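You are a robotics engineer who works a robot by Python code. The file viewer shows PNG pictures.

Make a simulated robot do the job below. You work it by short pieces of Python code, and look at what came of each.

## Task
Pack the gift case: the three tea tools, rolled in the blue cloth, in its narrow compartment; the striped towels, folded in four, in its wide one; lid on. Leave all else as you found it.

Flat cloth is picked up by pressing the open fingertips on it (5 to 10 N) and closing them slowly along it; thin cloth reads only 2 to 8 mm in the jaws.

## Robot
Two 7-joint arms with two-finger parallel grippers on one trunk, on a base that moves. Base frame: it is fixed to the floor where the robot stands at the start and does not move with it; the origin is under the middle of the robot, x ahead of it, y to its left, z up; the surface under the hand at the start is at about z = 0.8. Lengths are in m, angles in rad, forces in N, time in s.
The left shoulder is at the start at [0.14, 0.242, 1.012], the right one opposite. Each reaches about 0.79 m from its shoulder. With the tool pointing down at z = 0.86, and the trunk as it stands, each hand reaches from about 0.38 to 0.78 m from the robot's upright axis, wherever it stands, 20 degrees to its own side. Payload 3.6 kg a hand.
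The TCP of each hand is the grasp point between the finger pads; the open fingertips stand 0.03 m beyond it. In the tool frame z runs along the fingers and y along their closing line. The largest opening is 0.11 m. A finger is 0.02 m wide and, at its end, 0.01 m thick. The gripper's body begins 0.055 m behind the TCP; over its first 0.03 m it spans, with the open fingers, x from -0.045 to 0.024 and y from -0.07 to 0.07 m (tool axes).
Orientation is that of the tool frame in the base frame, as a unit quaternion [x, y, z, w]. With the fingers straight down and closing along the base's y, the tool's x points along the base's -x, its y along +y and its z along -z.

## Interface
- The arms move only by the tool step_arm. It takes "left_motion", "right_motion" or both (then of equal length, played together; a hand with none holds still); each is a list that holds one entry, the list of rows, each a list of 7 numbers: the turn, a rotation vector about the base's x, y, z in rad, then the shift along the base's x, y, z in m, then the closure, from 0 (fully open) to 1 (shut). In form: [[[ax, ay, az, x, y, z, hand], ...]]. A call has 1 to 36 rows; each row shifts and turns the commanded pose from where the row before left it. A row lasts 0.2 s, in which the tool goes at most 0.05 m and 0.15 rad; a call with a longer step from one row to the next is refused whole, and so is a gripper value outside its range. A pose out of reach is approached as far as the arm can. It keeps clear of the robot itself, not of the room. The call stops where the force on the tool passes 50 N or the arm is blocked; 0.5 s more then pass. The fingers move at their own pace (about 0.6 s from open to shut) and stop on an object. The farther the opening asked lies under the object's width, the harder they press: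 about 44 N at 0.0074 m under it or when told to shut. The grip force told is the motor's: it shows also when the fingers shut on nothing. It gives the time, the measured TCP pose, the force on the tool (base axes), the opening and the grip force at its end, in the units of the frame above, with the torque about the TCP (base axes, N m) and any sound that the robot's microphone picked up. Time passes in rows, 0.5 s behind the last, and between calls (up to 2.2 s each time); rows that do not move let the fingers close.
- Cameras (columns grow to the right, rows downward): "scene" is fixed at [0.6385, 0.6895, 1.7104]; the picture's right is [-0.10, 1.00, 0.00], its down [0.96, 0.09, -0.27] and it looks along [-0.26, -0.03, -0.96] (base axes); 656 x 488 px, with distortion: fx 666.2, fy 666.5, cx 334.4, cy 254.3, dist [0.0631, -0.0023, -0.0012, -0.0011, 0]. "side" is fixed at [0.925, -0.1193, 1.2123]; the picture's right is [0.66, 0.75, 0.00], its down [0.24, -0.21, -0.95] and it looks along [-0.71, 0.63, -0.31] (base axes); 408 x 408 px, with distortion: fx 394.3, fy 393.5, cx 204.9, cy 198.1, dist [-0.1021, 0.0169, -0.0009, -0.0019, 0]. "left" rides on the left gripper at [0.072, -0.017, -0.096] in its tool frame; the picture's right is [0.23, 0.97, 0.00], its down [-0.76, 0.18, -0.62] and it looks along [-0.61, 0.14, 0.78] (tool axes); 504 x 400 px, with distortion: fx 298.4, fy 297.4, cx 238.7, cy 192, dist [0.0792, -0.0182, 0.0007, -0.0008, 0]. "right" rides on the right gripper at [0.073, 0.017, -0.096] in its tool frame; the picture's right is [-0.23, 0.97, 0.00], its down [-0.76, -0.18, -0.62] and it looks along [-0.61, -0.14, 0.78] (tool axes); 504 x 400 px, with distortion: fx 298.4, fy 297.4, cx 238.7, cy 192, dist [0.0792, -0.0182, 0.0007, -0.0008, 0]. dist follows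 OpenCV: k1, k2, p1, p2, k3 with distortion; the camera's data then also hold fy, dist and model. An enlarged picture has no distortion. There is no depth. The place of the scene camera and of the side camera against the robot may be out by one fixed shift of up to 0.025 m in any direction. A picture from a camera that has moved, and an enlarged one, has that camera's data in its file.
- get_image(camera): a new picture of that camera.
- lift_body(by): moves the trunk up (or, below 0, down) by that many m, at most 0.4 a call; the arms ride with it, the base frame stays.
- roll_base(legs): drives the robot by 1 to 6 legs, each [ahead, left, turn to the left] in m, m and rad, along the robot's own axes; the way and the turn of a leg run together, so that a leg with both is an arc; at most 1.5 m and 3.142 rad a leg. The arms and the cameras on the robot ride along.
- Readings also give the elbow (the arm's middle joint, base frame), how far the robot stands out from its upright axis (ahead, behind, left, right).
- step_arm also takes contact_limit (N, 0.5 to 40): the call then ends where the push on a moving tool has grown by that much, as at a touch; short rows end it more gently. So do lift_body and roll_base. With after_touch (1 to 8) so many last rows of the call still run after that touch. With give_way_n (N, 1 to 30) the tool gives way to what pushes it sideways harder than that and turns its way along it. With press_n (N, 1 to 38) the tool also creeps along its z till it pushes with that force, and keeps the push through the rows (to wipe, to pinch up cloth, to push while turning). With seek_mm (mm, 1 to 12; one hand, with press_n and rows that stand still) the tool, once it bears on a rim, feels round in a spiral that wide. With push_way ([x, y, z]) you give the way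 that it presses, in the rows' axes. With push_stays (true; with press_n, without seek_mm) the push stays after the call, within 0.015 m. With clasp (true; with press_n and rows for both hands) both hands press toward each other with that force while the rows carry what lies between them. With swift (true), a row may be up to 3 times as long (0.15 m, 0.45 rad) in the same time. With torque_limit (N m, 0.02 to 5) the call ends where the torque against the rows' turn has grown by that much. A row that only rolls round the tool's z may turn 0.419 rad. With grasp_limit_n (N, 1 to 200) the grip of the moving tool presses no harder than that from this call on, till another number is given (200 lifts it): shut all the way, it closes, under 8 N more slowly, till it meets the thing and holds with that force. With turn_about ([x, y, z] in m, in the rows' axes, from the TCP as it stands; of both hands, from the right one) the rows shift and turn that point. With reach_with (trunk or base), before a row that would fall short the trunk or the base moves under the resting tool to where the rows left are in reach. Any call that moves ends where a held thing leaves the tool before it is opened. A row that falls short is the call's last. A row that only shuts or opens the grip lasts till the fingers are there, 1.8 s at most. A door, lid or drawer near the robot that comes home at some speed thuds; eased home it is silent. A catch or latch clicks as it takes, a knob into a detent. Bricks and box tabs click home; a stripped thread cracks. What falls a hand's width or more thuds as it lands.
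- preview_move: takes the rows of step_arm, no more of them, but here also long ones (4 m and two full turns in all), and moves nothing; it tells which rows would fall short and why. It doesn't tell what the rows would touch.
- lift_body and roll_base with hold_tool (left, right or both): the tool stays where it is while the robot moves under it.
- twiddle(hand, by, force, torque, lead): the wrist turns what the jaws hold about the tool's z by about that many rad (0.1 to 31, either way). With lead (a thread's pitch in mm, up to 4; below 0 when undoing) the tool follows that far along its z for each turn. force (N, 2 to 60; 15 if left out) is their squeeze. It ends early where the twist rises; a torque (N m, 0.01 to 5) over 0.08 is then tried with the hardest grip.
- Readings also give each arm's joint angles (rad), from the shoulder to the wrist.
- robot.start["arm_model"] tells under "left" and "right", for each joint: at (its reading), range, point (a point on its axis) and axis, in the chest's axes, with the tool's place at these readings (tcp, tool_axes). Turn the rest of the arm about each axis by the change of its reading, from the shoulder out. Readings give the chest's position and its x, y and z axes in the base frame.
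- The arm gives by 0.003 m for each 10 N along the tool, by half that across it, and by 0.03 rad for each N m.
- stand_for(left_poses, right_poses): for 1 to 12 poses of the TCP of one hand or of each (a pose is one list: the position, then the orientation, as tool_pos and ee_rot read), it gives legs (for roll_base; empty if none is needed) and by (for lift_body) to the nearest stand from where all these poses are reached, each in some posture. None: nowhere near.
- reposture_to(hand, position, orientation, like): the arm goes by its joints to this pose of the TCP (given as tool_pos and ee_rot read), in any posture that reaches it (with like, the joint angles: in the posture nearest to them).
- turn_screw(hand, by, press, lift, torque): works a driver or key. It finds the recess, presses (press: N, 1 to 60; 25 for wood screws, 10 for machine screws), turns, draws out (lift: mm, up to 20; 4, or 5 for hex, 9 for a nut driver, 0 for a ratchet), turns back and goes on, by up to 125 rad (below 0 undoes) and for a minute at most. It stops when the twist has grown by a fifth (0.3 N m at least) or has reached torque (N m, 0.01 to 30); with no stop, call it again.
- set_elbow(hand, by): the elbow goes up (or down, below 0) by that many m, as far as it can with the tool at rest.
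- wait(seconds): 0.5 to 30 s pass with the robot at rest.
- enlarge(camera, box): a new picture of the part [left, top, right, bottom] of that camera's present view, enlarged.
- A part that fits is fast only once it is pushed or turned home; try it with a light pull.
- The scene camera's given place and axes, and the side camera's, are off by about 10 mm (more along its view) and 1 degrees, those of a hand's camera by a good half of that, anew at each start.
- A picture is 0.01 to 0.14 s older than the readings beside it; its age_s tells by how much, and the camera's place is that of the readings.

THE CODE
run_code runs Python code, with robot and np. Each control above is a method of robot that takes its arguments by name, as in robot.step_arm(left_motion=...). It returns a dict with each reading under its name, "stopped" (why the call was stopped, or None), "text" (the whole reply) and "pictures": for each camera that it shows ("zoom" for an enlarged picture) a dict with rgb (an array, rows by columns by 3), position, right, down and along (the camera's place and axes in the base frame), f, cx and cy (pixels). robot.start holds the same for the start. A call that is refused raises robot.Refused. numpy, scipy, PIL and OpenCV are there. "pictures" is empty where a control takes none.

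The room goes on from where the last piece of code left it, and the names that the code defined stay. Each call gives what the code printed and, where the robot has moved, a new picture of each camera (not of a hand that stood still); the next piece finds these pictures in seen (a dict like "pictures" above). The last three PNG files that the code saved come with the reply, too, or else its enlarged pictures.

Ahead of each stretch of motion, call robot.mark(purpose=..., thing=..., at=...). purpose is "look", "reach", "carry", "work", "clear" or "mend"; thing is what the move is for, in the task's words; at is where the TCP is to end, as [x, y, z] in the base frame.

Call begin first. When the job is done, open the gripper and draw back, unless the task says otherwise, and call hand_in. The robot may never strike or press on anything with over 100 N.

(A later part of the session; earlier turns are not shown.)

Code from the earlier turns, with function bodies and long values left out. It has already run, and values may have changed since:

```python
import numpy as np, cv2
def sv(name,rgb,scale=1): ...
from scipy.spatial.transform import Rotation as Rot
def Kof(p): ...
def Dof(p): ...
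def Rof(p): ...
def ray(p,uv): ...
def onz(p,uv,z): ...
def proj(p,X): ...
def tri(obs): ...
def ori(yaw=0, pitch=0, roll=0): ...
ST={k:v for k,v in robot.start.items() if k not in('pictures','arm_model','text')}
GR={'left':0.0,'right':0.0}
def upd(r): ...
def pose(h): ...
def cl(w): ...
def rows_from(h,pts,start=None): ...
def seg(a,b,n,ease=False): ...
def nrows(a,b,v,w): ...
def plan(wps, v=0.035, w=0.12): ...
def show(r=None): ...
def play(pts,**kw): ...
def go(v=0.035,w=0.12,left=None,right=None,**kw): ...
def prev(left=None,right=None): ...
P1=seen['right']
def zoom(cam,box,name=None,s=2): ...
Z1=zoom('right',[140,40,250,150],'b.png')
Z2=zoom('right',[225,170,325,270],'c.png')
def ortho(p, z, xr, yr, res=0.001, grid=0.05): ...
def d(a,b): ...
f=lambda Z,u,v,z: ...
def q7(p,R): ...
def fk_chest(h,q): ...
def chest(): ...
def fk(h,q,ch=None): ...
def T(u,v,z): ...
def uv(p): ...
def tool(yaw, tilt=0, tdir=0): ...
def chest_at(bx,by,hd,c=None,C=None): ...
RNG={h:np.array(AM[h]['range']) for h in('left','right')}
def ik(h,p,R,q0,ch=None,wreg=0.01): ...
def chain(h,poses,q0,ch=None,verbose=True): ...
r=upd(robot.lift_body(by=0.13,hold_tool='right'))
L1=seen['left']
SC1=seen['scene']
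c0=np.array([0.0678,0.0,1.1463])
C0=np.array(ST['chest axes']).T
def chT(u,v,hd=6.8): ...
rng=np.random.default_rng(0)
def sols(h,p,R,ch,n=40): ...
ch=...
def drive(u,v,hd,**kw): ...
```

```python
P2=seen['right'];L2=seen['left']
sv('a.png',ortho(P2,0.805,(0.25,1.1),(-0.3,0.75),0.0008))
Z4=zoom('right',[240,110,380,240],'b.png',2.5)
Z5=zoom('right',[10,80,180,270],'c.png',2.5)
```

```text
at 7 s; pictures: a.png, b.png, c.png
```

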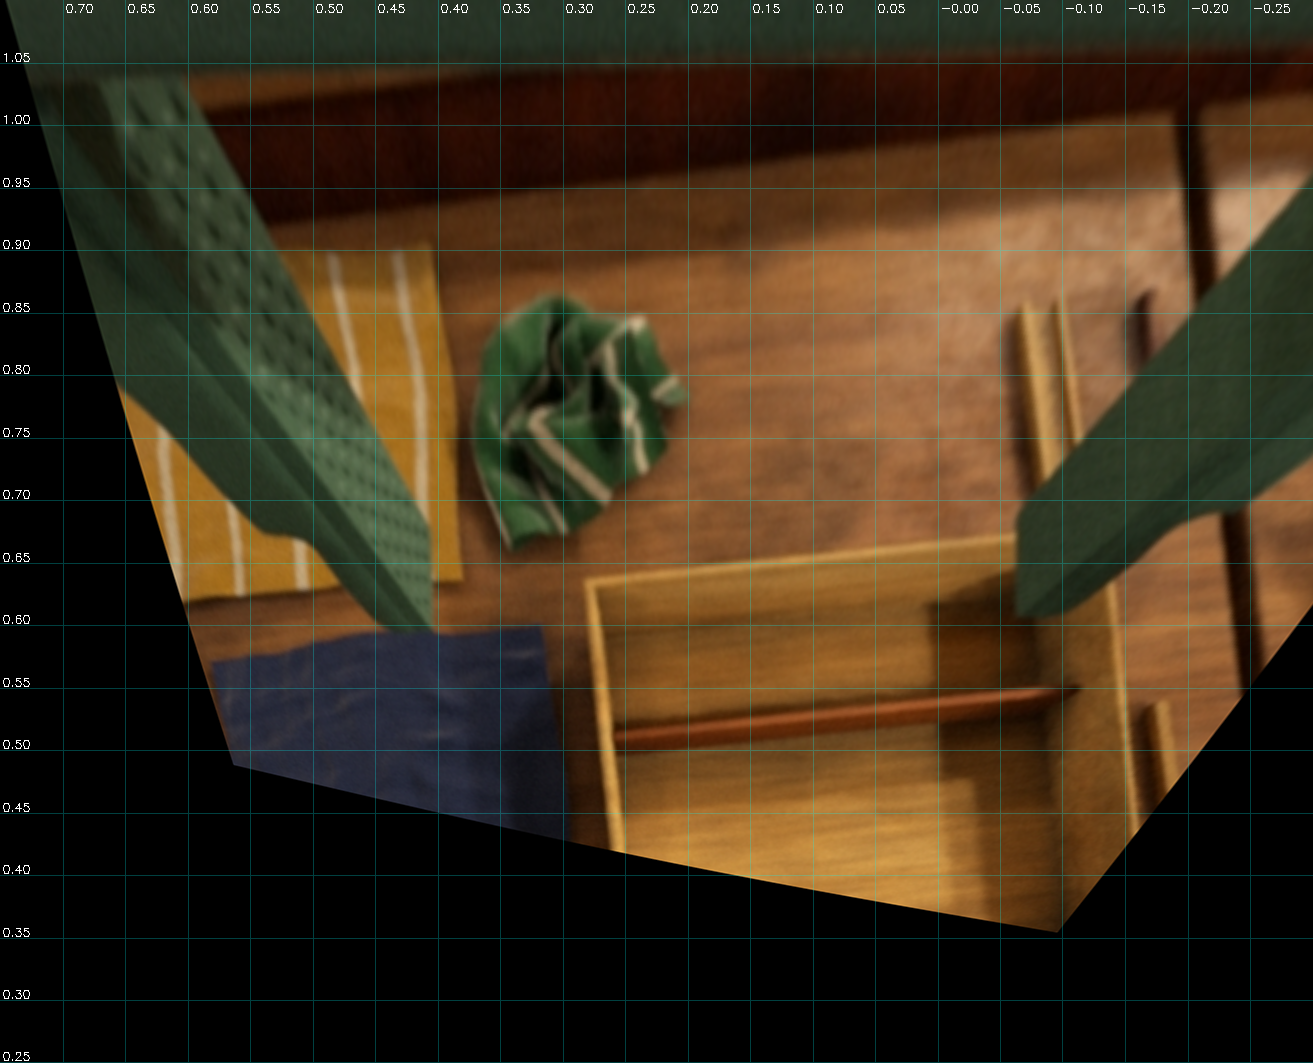

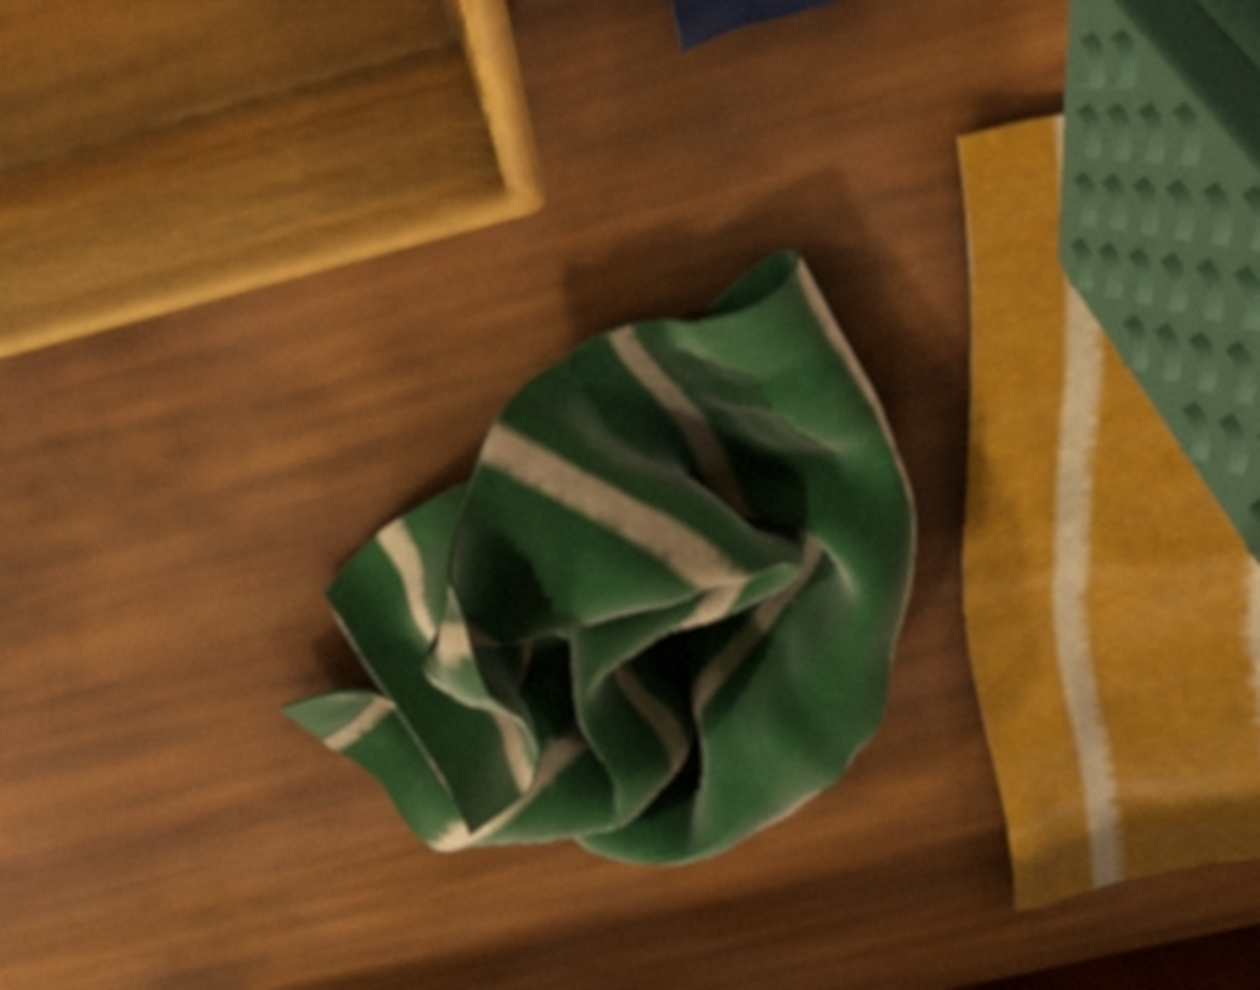

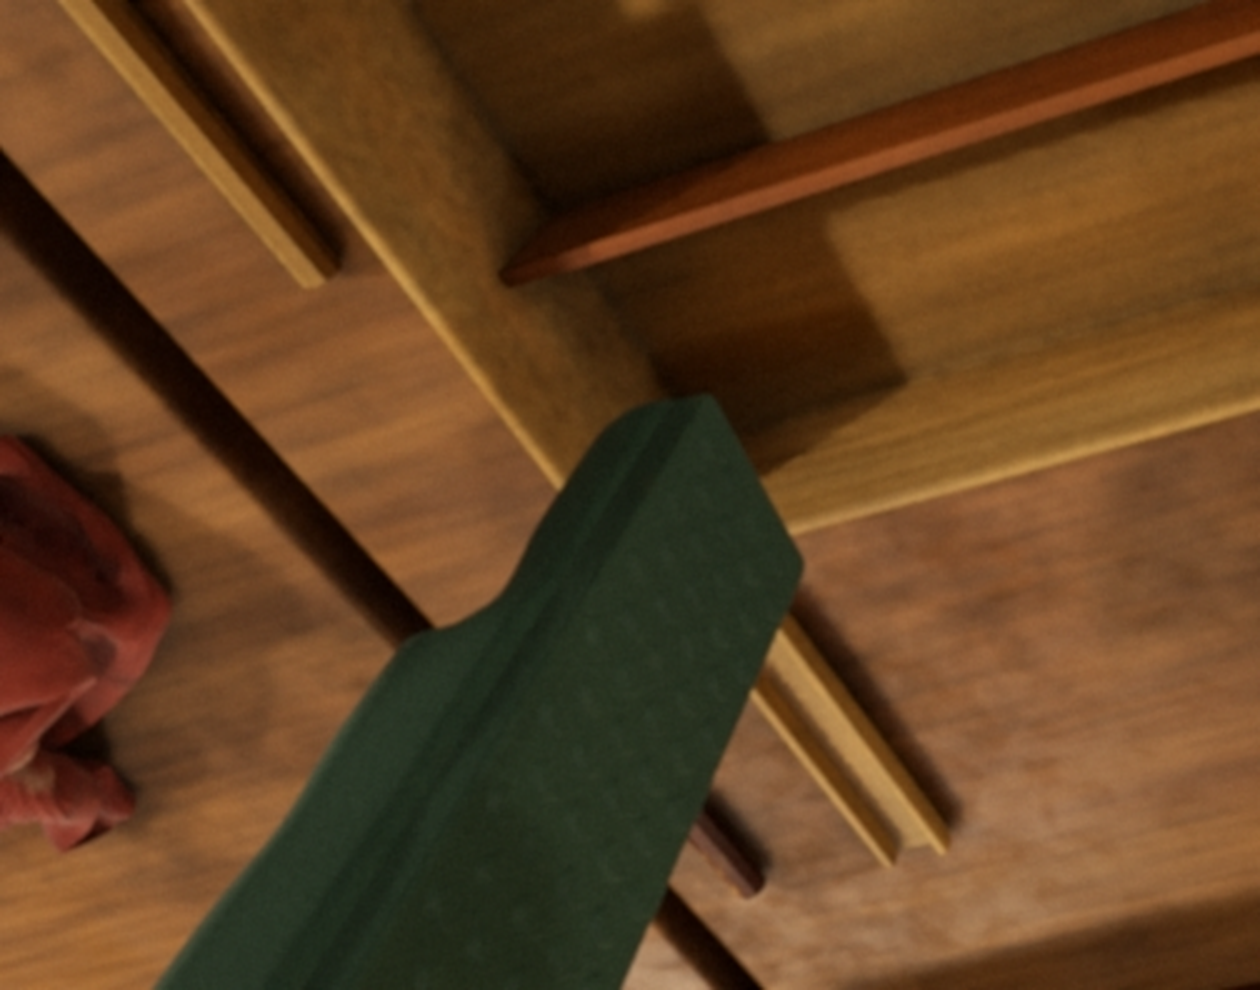

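```python
print('scoop end L',tri([(Z2,(805/2,536/2)),(Z5,(943/2.5,850/2.5))]),'R',tri([(Z2,(716/2,567/2)),(Z5,(891/2.5,862/2.5))]))
print('pick butt',tri([(Z2,(492/2,632/2)),(Z5,(755/2.5,885/2.5))]),'brush butt',tri([(Z1,(668/2,728/2)),(Z5,(320/2.5,277/2.5))]))
robot.mark(purpose='reach',thing='the tea scoop',at=[0.765,-0.083,0.835])
r=go(v=0.045,w=0.14,right=[((0.58,0.06,1.10),tool(-88,10,7),0.2),((0.74,-0.085,0.93),tool(-173,20,7),cl(0.065))])
show()
```

```text
scoop end L (array([ 0.8401, -0.0573,  0.8236]), array([0., 0.])) R (array([ 0.8458, -0.0848,  0.8215]), array([0.0003, 0.0003]))
pick butt (array([ 0.8539, -0.1561,  0.8172]), array([0.0011, 0.0011])) brush butt (array([ 0.5327, -0.1628,  0.8203]), array([0.0009, 0.0009]))
>> right joints allow a turn about the tool's z of: [3.316, -3.142]
left [0.1    0.8316 1.0955] ypr [ 9.6 -0.6 -0.3] F [-0.1, 0.0, -0.1] w 0.11 gf 0.1 elb [0.3288, 0.6643, 1.227]
right [ 0.7397 -0.0844  0.93  ] ypr [-173.1  -20.1   -0.3] F [0.0, -0.2, 0.4] w 0.064 gf 0.1 elb [0.413, -0.217, 1.0921]
t 12.4 base [0.056, 0.2128, 0.172] stopped: None
at 12 s; pictures: scene, right, side
```

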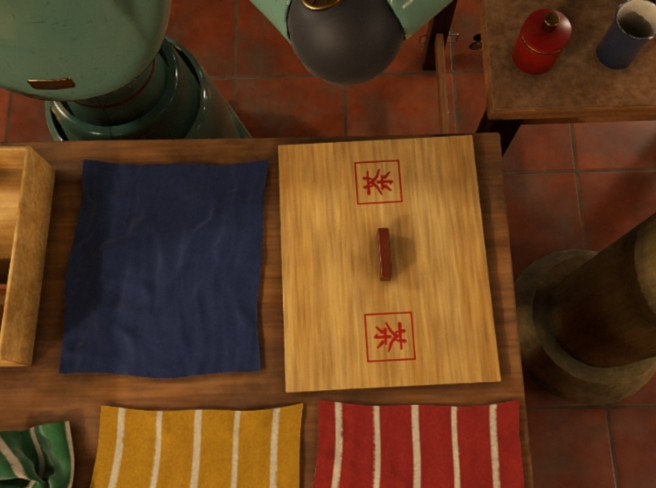

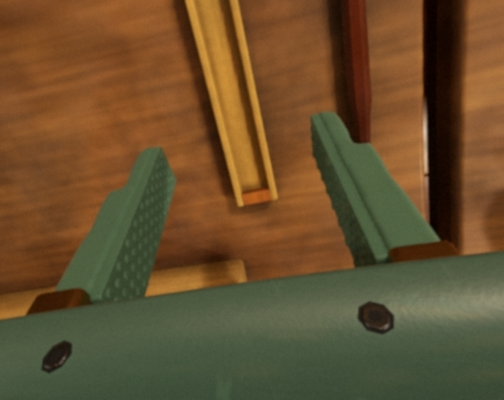

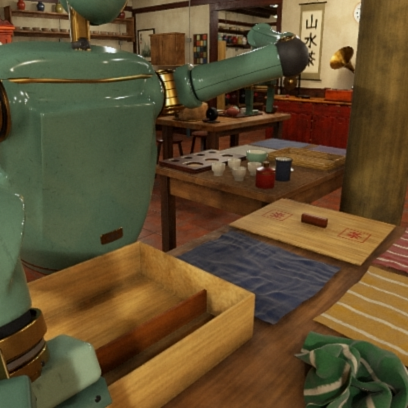

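```python
P3=seen['right'];pose3=pose('right')
Z6=zoom('right',[130,95,380,290],'a.png',2.5)
def tippts(h,w,ps=None):
    p,R=ps if ps else pose(h)
    return np.array([p+R.apply([x,s*w/2,0.03]) for s in(-1,1) for x in(0.01,-0.01)])
print(proj(Z6,tippts('right',0.064))*2.5)
print(proj(P3,tippts('right',0.064)))
print('P1 tips',proj(P1,tippts('right',0.11,(np.array([0.369,-0.0606,1.2006]),ori(-7.8))))*2.5)
sv('b.png',ortho(P3,0.82,(0.6,0.9),(-0.25,0.05),0.0003,0.02))
```

```text
[[197.6057 267.7247]
 [269.3268 434.0857]
 [879.2745 124.0401]
 [898.8787 312.4925]]
[[169.2444 147.8775]
 [183.5814 180.6436]
 [303.9378 119.501 ]
 [307.6315 156.7333]]
P1 tips [[304.2508 383.8597]
 [349.5011 463.6127]
 [889.7263 258.5853]
 [887.8645 358.4561]]
at 12 s; pictures: a.png, b.png
```

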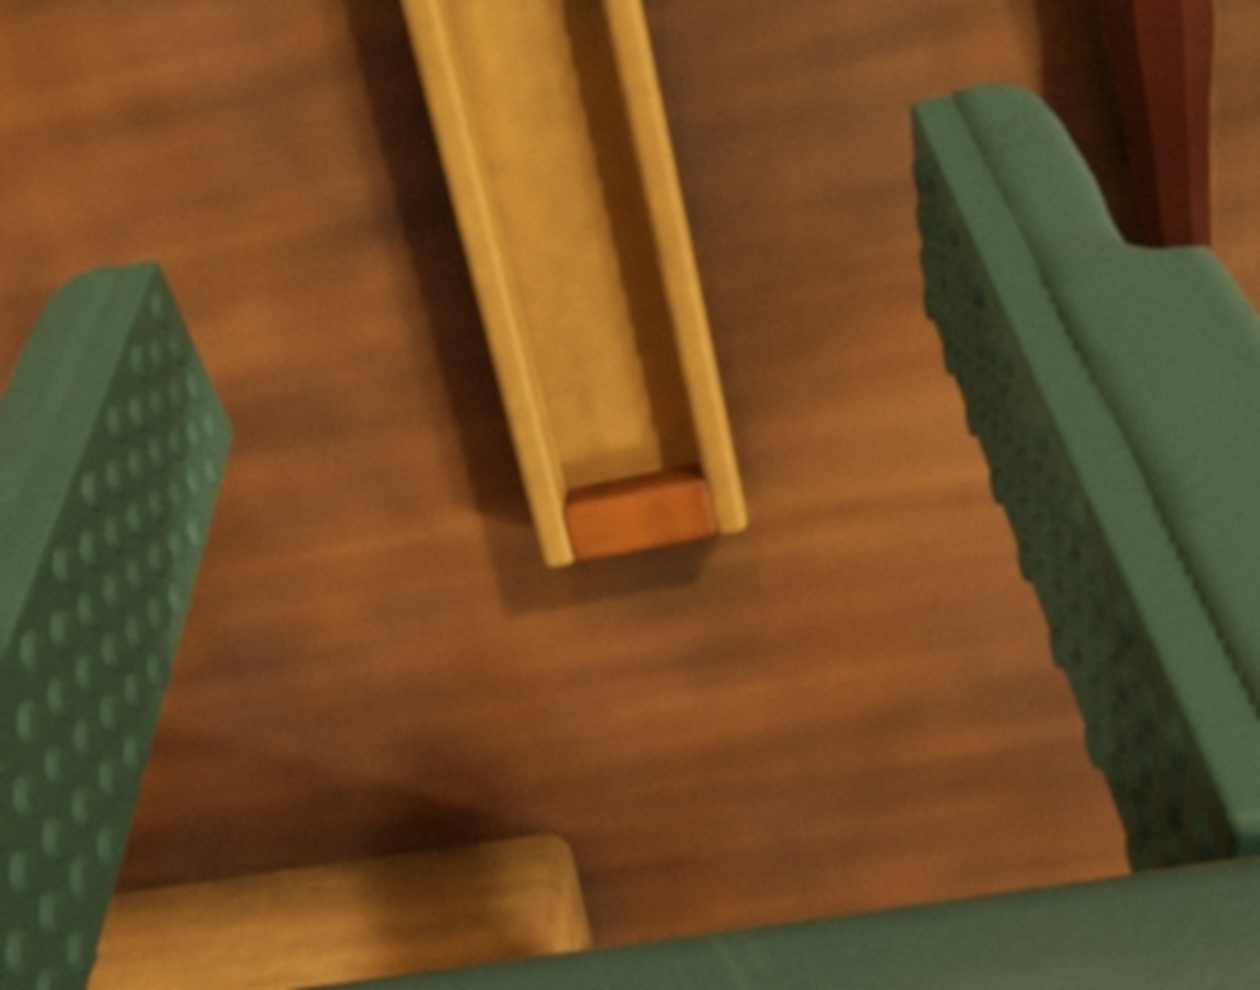

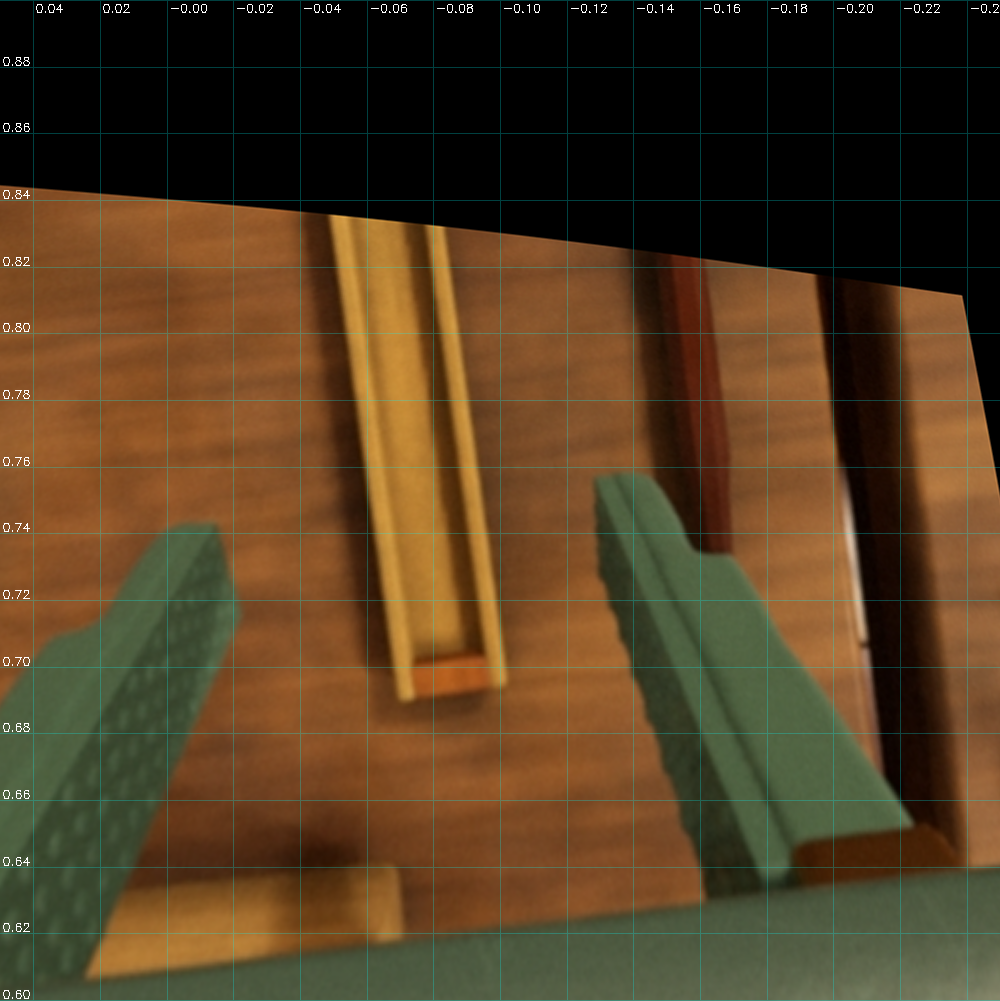

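```python
a=tri([(Z2,(489/2,203/2)),(Z6,(748/2.5,528/2.5))]);b=tri([(Z2,(602/2,148/2)),(Z6,(546/2.5,568/2.5))]);print(a,b)
e=[onz(Z6,(u/2.5,v/2.5),0.822) for u,v in((748,528),(546,568),(640,0),(402,0))]
m0=(e[0]+e[1])/2;dl=(e[2]-e[0]);dl/=np.linalg.norm(dl);dr=(e[3]-e[1]);dr/=np.linalg.norm(dr);ds=(dl+dr)/2
ang=np.degrees(np.arctan2(ds[1],ds[0]));cs=m0+ds*0.078;print(m0,cs,ang,d(e[0],e[1]))
Rg=tool(ang-180,20,ang)
def tcp_for(tip,R,ahead=0.03): return np.array(tip)-R.apply([0,0,ahead])
tip=np.array([cs[0],cs[1],0.805+0.0034])
pg=tcp_for(tip,Rg);print(pg)
robot.mark(purpose='reach',thing='the tea scoop',at=pg.tolist())
go(v=0.03,right=[(pg+[0,0,0.014],Rg,cl(0.056))])
def touch(hs,dz=0.025,lim=3,step=0.004,back=None):
    n=int(np.ceil(dz/step));a={}
    for h in hs:
        rows=[[0,0,0,0,0,-step,GR[h]] for _ in range(n)]
        if back is not None: rows+=[[0,0,0,0,0,back,GR[h]]]
        a[h+'_motion']=[rows]
    kw={'after_touch':1} if back is not None else {}
    r=upd(robot.step_arm(**a,contact_limit=lim,**kw));print('touch:',r['stopped']);return r
r=touch(['right'],0.024,3,0.003,back=0.002);show();print(r['text'])
```

```text
(array([ 0.6926, -0.105 ,  0.8167]), array([0.0028, 0.0028])) (array([ 0.6871, -0.0724,  0.8153]), array([0.0031, 0.0031]))
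[ 0.6926 -0.0861  0.822 ] [ 0.7698 -0.0753  0.822 ] 7.96019380891494 0.03235115236701354
[ 0.7596 -0.0768  0.8366]
>> right joints allow a turn about the tool's z of: [3.316, -3.142]
touch: None
left [0.1002 0.8315 1.0956] ypr [ 9.6 -0.6 -0.3] F [0.0, 0.4, 0.0] w 0.11 gf 0.1 elb [0.3288, 0.6643, 1.227]
right [ 0.759  -0.0764  0.8365] ypr [-172.4  -19.8    0. ] F [-0.4, -0.3, 0.2] w 0.0562 gf 0.1 elb [0.4261, -0.187, 1.0499]
t 16.0 base [0.056, 0.2128, 0.172] stopped: None
time: 16.0
left_tool_pos: [0.1002, 0.8315, 1.0956]
left_ee_rot: [-0.084, 0.996, -0.003, -0.005]
left_wrist_force: [0.0, 0.4, 0.0]
left_torque: [-0.06, 0.01, 0.0]
left_grip_width: 0.11
left_grip_force: 0.1
left_joint angles: [2.042, 0.436, 1.164, 1.915, 0.468, 2.161, -0.047]
left_elbow: [0.3288, 0.6643, 1.227]
right_tool_pos: [0.759, -0.0764, 0.8365]
right_ee_rot: [0.983, 0.065, 0.172, -0.011]
right_wrist_force: [-0.4, -0.3, 0.2]
right_torque: [0.04, -0.04, 0.01]
right_grip_width: 0.0562
right_grip_force: 0.1
right_joint angles: [1.306, 0.848, -1.199, 1.182, -2.356, 1.358, -0.024]
right_elbow: [0.4261, -0.187, 1.0499]
right joints allow a turn about the tool's z of: [3.316, -3.142]
a touch in row 7; it went on from row 9
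trunk travel left (down, up): [-0.257, 0.506]
robot x, y, heading: [0.056, 0.2128, 0.172]
stands out: [0.7, 0.32, 0.67, 0.53]
chest position: [0.1239, 0.2254, 1.1441]
chest axes: [[0.9678, 0.1665, -0.189], [-0.1696, 0.9855, 0.0], [0.1862, 0.0321, 0.982]]
at 16 s; pictures: scene, right, side
```

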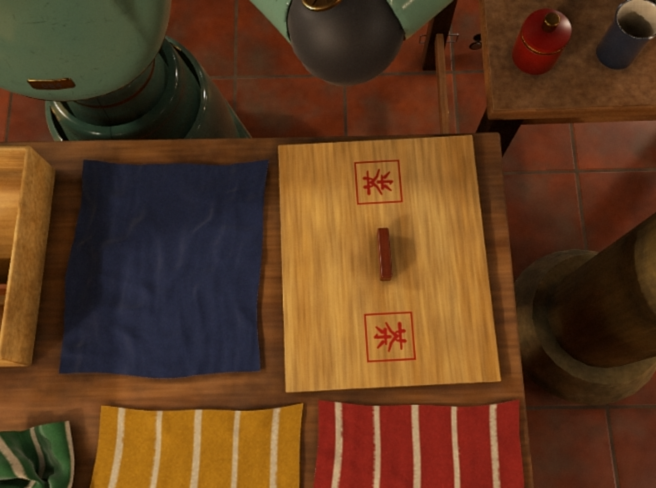

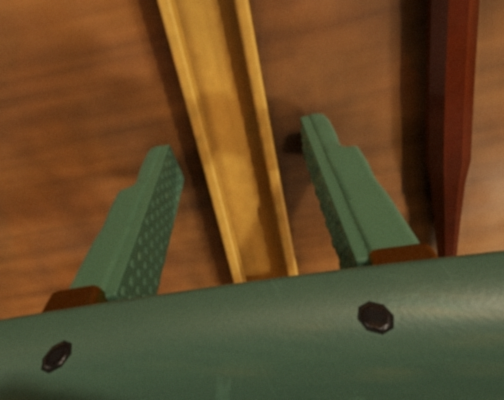

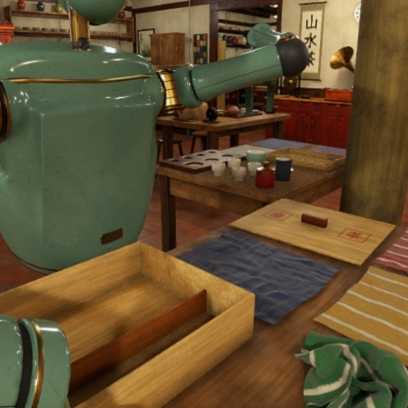

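```python
ZT=0.803
P4=seen['right'];Z7=zoom('right',[330,0,504,260])
print('blue by scene',uv(onz(SC1,[(269,160.5),(260.5,370),(60,372.5),(84,160)],ZT+.003)))
print('blue by left',uv(onz(L1,np.array([(461,293),(453,647)])/2.5,ZT+.003)))
print('blue by right',uv(onz(Z4,np.array([(684,49)])/2.5,ZT+.003)),uv(onz(P2,[(499,66)],ZT+.003)))
def grip(h,c,lim=None,n=3,**kw):
    if lim is not None: kw['grasp_limit_n']=lim
    hs=[h] if isinstance(h,str) else h
    r=upd(robot.step_arm(**{x+'_motion':[[[0,0,0,0,0,0,c]]*n] for x in hs},**kw))
    for x in hs: GR[x]=c;print(x,'w',ST[x+'_grip_width'],'gf',ST[x+'_grip_force'],'F',ST[x+'_wrist_force'])
    return r
grip('right',1.0,12,1)
pS,RS=pose('right')
if 0.025<ST['right_grip_width']<0.036:
    Rp=Rot.from_euler('z',96.0-ang,degrees=True)*Rg
    pp=tcp_for(T(0.528,0.382,ZT+0.0034+0.004),Rp);print(pp)
    robot.mark(purpose='carry',thing='the tea scoop',at=pp.tolist())
    Rm=lambda s:Rot.from_euler('z',(96.0-ang)*s,degrees=True)*Rg
    go(v=[0.025,0.04,0.045,0.04,0.025],right=[(pS+[0,0,0.06],Rg,1),((0.73,-0.02,0.965),Rm(0.1),1),((0.53,0.33,0.97),Rm(0.85),1),(pp+[0.005,-0.01,0.075],Rp,1),(pp+[0,0,0.02],Rp,1)])
show()
```

```text
blue by scene [[0.3224 0.5222 0.806 ]
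 [0.6252 0.512  0.806 ]
 [0.6212 0.2473 0.806 ]
 [0.3171 0.2553 0.806 ]]
blue by left [[0.3227 0.5155 0.806 ]
 [0.6224 0.5082 0.806 ]]
blue by right [0.6355 0.2449 0.806 ] [0.6441 0.5133 0.806 ]
right w 0.0316 gf 10.5 F [0.4, -0.2, 1.2]
[0.4801 0.4316 0.8386]
>> right joints allow a turn about the tool's z of: [3.84, -2.618]
left [0.1001 0.8317 1.0954] ypr [ 9.6 -0.6 -0.3] F [0.3, 0.3, 0.2] w 0.11 gf 0.0 elb [0.3288, 0.6643, 1.227]
right [0.4802 0.4312 0.8587] ypr [-83.8 -20.1   0.1] F [-0.3, 0.5, -0.8] w 0.0312 gf 9.9 elb [0.468, 0.0769, 1.0408]
t 23.5 base [0.056, 0.2128, 0.172] stopped: None
at 24 s; pictures: scene, right, side, 050_zoom.png
```

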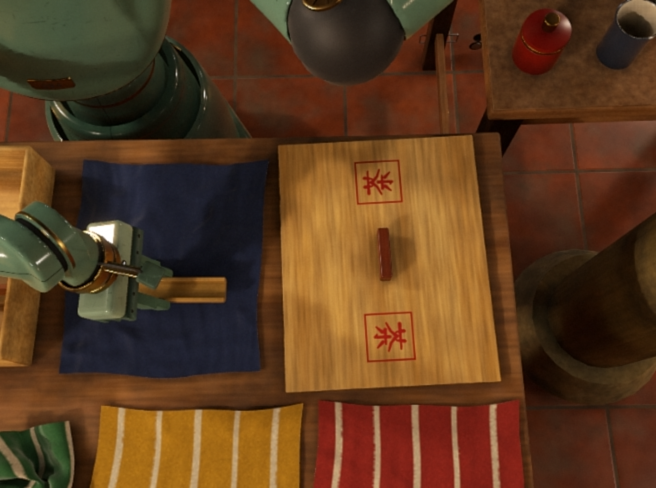

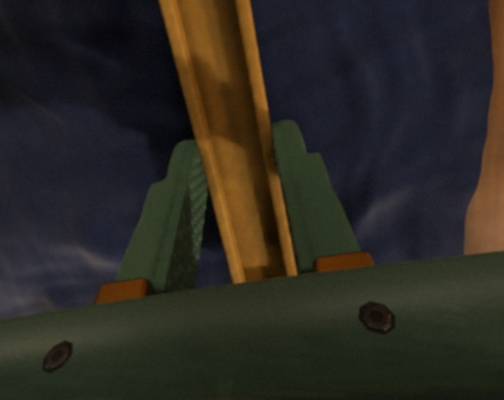

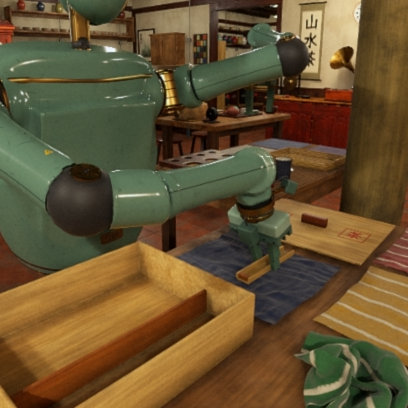

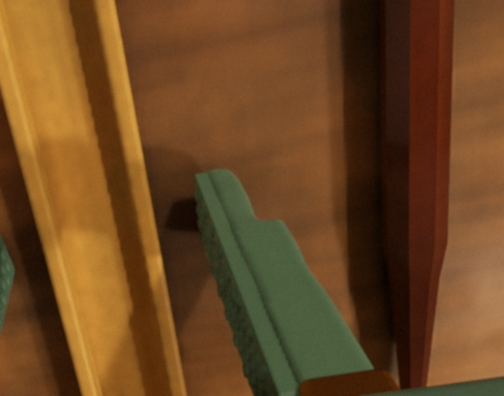

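```python
SC2=seen['scene'];SD2=seen['side'];poseS2=pose('right')
Zs=zoom('scene',[110,240,250,340],'a.png',2)
Zd=zoom('side',[215,225,315,305],'b.png',2.5)
print('scoop end by scene',uv(onz(SC2,[(226,278),(226,302.5)],0.845)))
print('pick',onz(Z7,[(420,0),(420,200),(412,380)],ZT+0.007),d(onz(Z7,(385,100),ZT+.007),onz(Z7,(452,100),ZT+.007)))
print('pick from P3',onz(P3,[(354,2),(360,100)],ZT+0.007))
robot.mark(purpose='carry',thing='the tea scoop',at=pp.tolist())
r=touch(['right'],0.027,2.5,0.003,back=0.0005);show()
```

```text
scoop end by scene [[0.5068 0.4693 0.845 ]
 [0.54   0.47   0.845 ]]
pick [[ 0.8225 -0.1611  0.81  ]
 [ 0.7716 -0.1677  0.81  ]
 [ 0.7127 -0.1729  0.81  ]] 0.01726362692384446
pick from P3 [[ 0.8241 -0.1575  0.81  ]
 [ 0.7631 -0.1645  0.81  ]]
touch: None
left [0.1002 0.8318 1.0954] ypr [ 9.6 -0.6 -0.3] F [0.2, 0.2, 0.0] w 0.11 gf 0.1 elb [0.3288, 0.6643, 1.227]
right [0.4802 0.4307 0.8383] ypr [-83.9 -20.1   0.1] F [-0.1, 1.5, -1.0] w 0.0312 gf 10.1 elb [0.464, 0.077, 1.0309]
t 26.4 base [0.056, 0.2128, 0.172] stopped: None
at 26 s; pictures: scene, right, side, a.png, b.png
```

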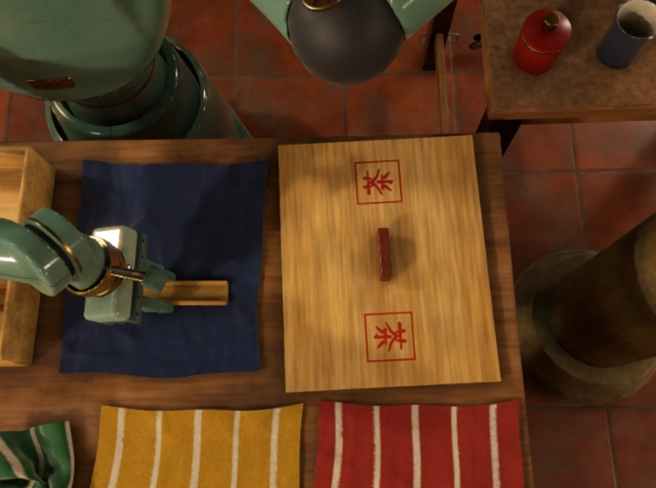

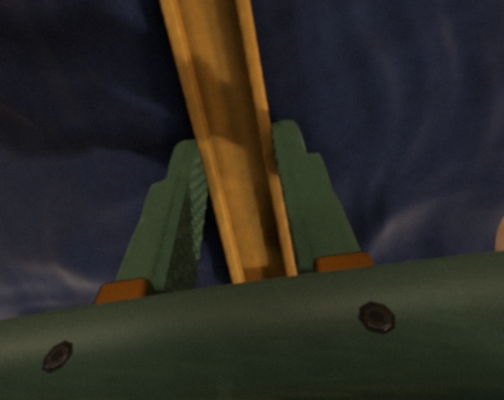

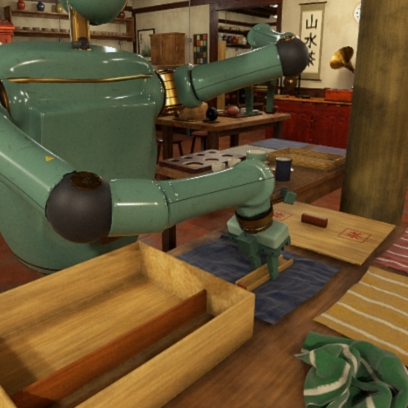

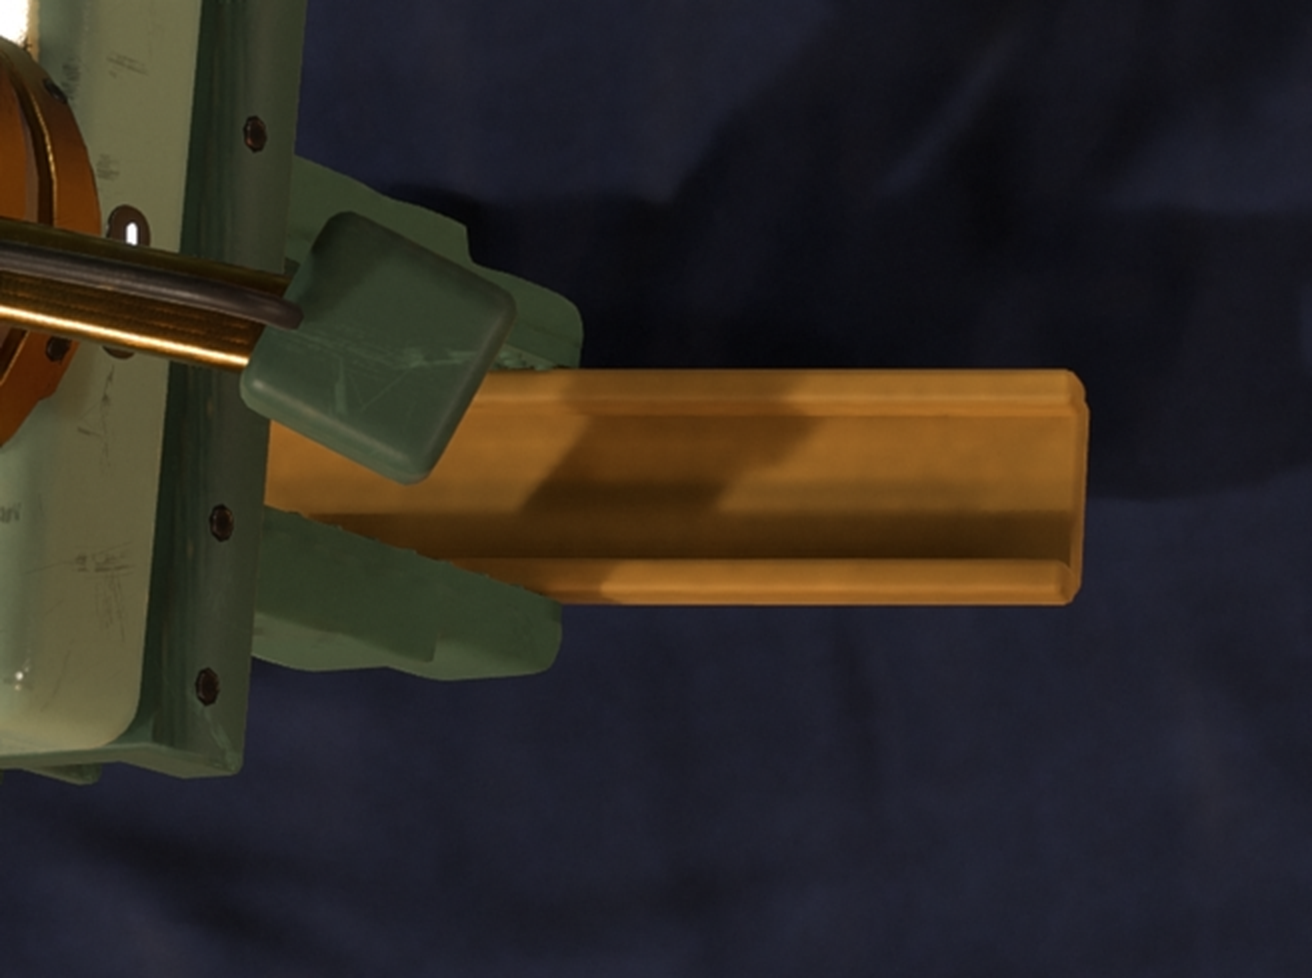

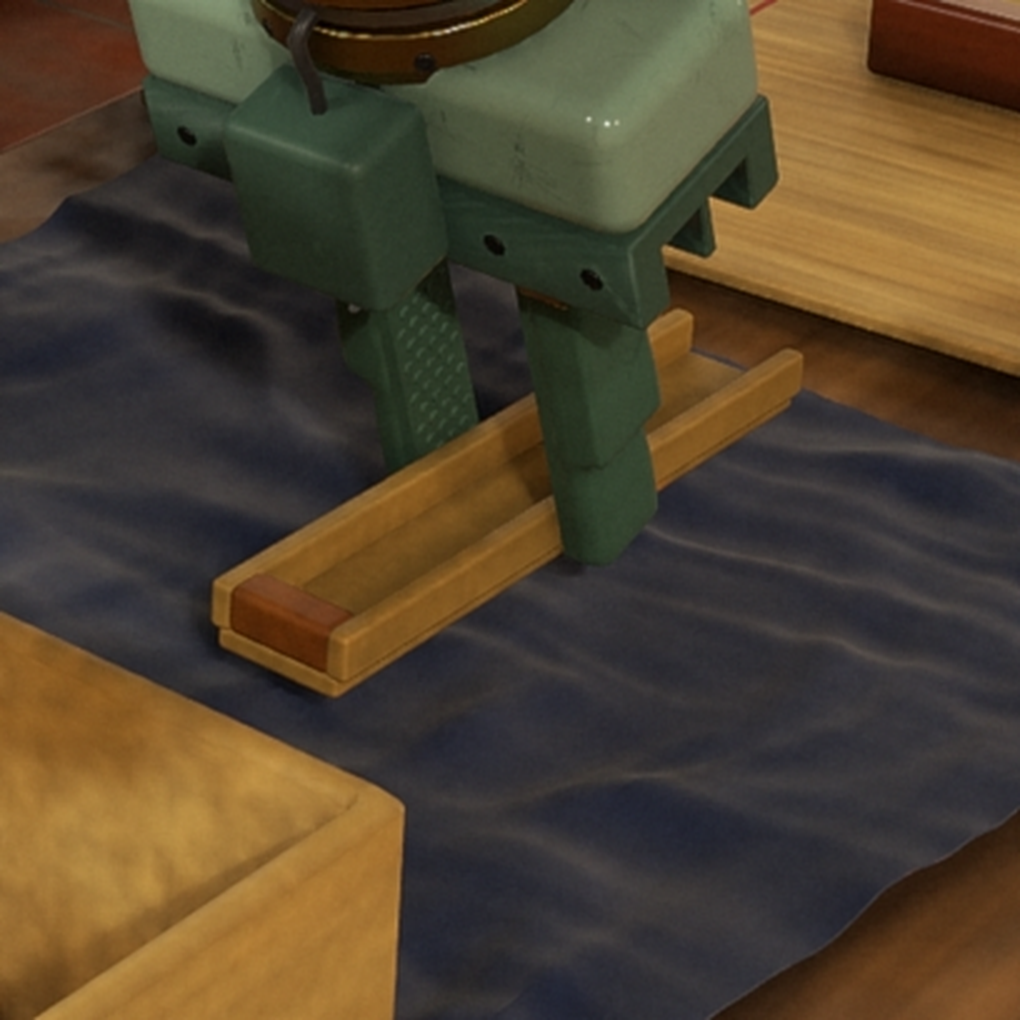

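```python
poseScoop=pose('right')
robot.mark(purpose='clear',thing='the tea scoop',at=(poseScoop[0]+[0,0,0.06]).tolist())
grip('right',cl(0.046),n=1)
Rk=tool(7.3-180,20,7.3)
pk=tcp_for([0.787,-0.1625,ZT+0.0034+0.002],Rk)
robot.mark(purpose='reach',thing='the tea pick',at=pk.tolist())
go(v=[0.03,0.045,0.045,0.04,0.025],w=0.14,right=[(poseScoop[0]+[0,-0.005,0.075],Rp,None),((0.53,0.33,0.97),Rm(0.85),None),((0.73,-0.06,0.965),Rm(0.1),None),(pk+[-0.005,0,0.07],Rk,None),(pk+[0,0,0.025],Rk,cl(0.04))])
show()
```

```text
right w 0.0464 gf 0.0 F [-0.1, 1.2, -0.8]
>> right joints allow a turn about the tool's z of: [3.491, -2.618]
left [0.1002 0.8314 1.0957] ypr [ 9.6 -0.6 -0.3] F [0.5, -0.4, -0.1] w 0.11 gf 0.2 elb [0.3288, 0.6643, 1.227]
right [ 0.7776 -0.1644  0.8618] ypr [-172.6  -20.1   -0.1] F [0.0, -0.2, -0.1] w 0.0406 gf 0.1 elb [0.426, -0.1971, 1.0721]
t 31.9 base [0.056, 0.2128, 0.172] stopped: None
at 32 s; pictures: scene, right, side
```

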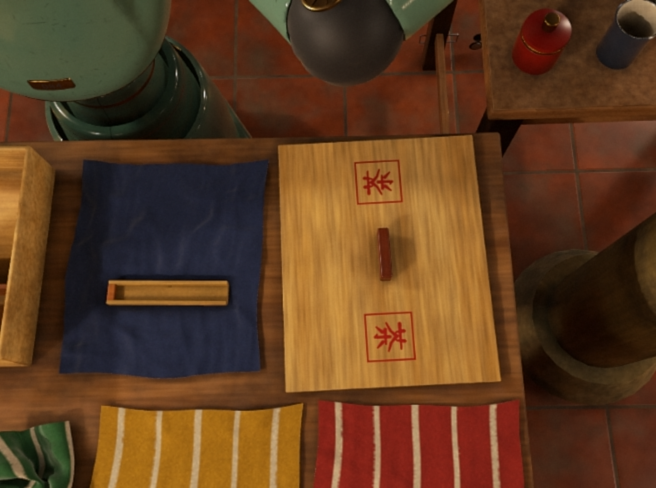

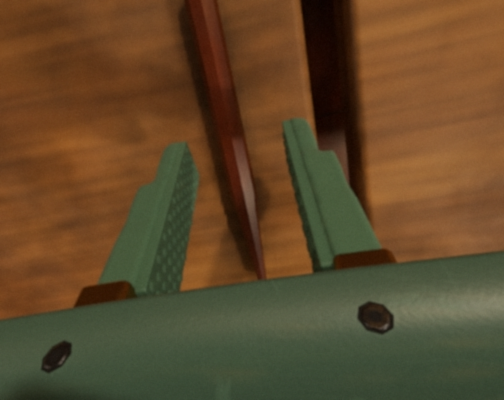

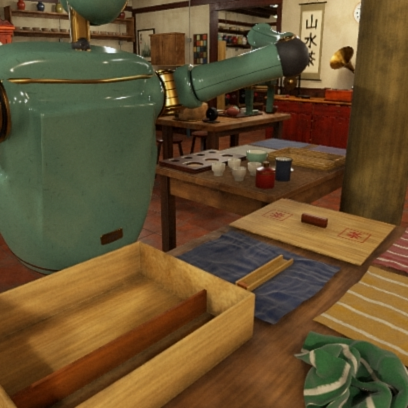

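```python
P5=seen['right']
e=onz(P5,[(203,2),(236,160),(262,275)],ZT+0.0065);print(e)
dk=e[0]-e[1];ak=np.degrees(np.arctan2(dk[1],dk[0]));yk=e[1][1]+(0.787-e[1][0])*dk[1]/dk[0];print(ak,yk)
Rk=tool(ak-180,20,ak);pk=tcp_for([0.787,yk,ZT+0.0034+0.0028],Rk)
robot.mark(purpose='reach',thing='the tea pick',at=pk.tolist())
go(v=0.012,right=[(pk,Rk,None)])
grip('right',1.0,12,1)
if 0.008<ST['right_grip_width']<0.018:
    Rp2=Rot.from_euler('z',96.0-ak,degrees=True)*Rk
    Rm=lambda s:Rot.from_euler('z',(96.0-ak)*s,degrees=True)*Rk
    pp2=tcp_for(T(0.528+0.0045,0.402,ZT+0.0034+0.018),Rp2)
    robot.mark(purpose='carry',thing='the tea pick',at=pp2.tolist())
    go(v=[0.025,0.04,0.045,0.04,0.025],w=0.13,right=[(pk+[0,0,0.06],Rk,1),((0.74,-0.07,0.965),Rm(0.1),1),((0.53,0.35,0.97),Rm(0.85),1),(pp2+[0.005,-0.01,0.065],Rp2,1),(pp2+[0,0,0.012],Rp2,1)])
show()
Zs=zoom('scene',[110,240,260,340],'a.png',2)
Zd=zoom('side',[215,225,315,305],'b.png',2.5)
```

```text
[[ 0.8571 -0.1495  0.8095]
 [ 0.779  -0.1584  0.8095]
 [ 0.7018 -0.1685  0.8095]]
6.5316584014864265 -0.15751155193465383
>> right joints allow a turn about the tool's z of: [3.491, -2.793]
right w 0.014 gf 11.5 F [-0.1, -0.2, -0.1]
>> right joints allow a turn about the tool's z of: [3.84, -2.618]
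left [0.1002 0.8319 1.0954] ypr [ 9.6 -0.6 -0.3] F [0.1, -0.1, 0.0] w 0.11 gf 0.2 elb [0.3288, 0.6643, 1.227]
right [0.4812 0.4527 0.8647] ypr [-84.  -19.8  -0.2] F [-0.5, 0.9, -0.7] w 0.014 gf 11.6 elb [0.4639, 0.099, 1.052]
t 40.0 base [0.056, 0.2128, 0.172] stopped: None
at 40 s; pictures: scene, right, side, a.png, b.png
```

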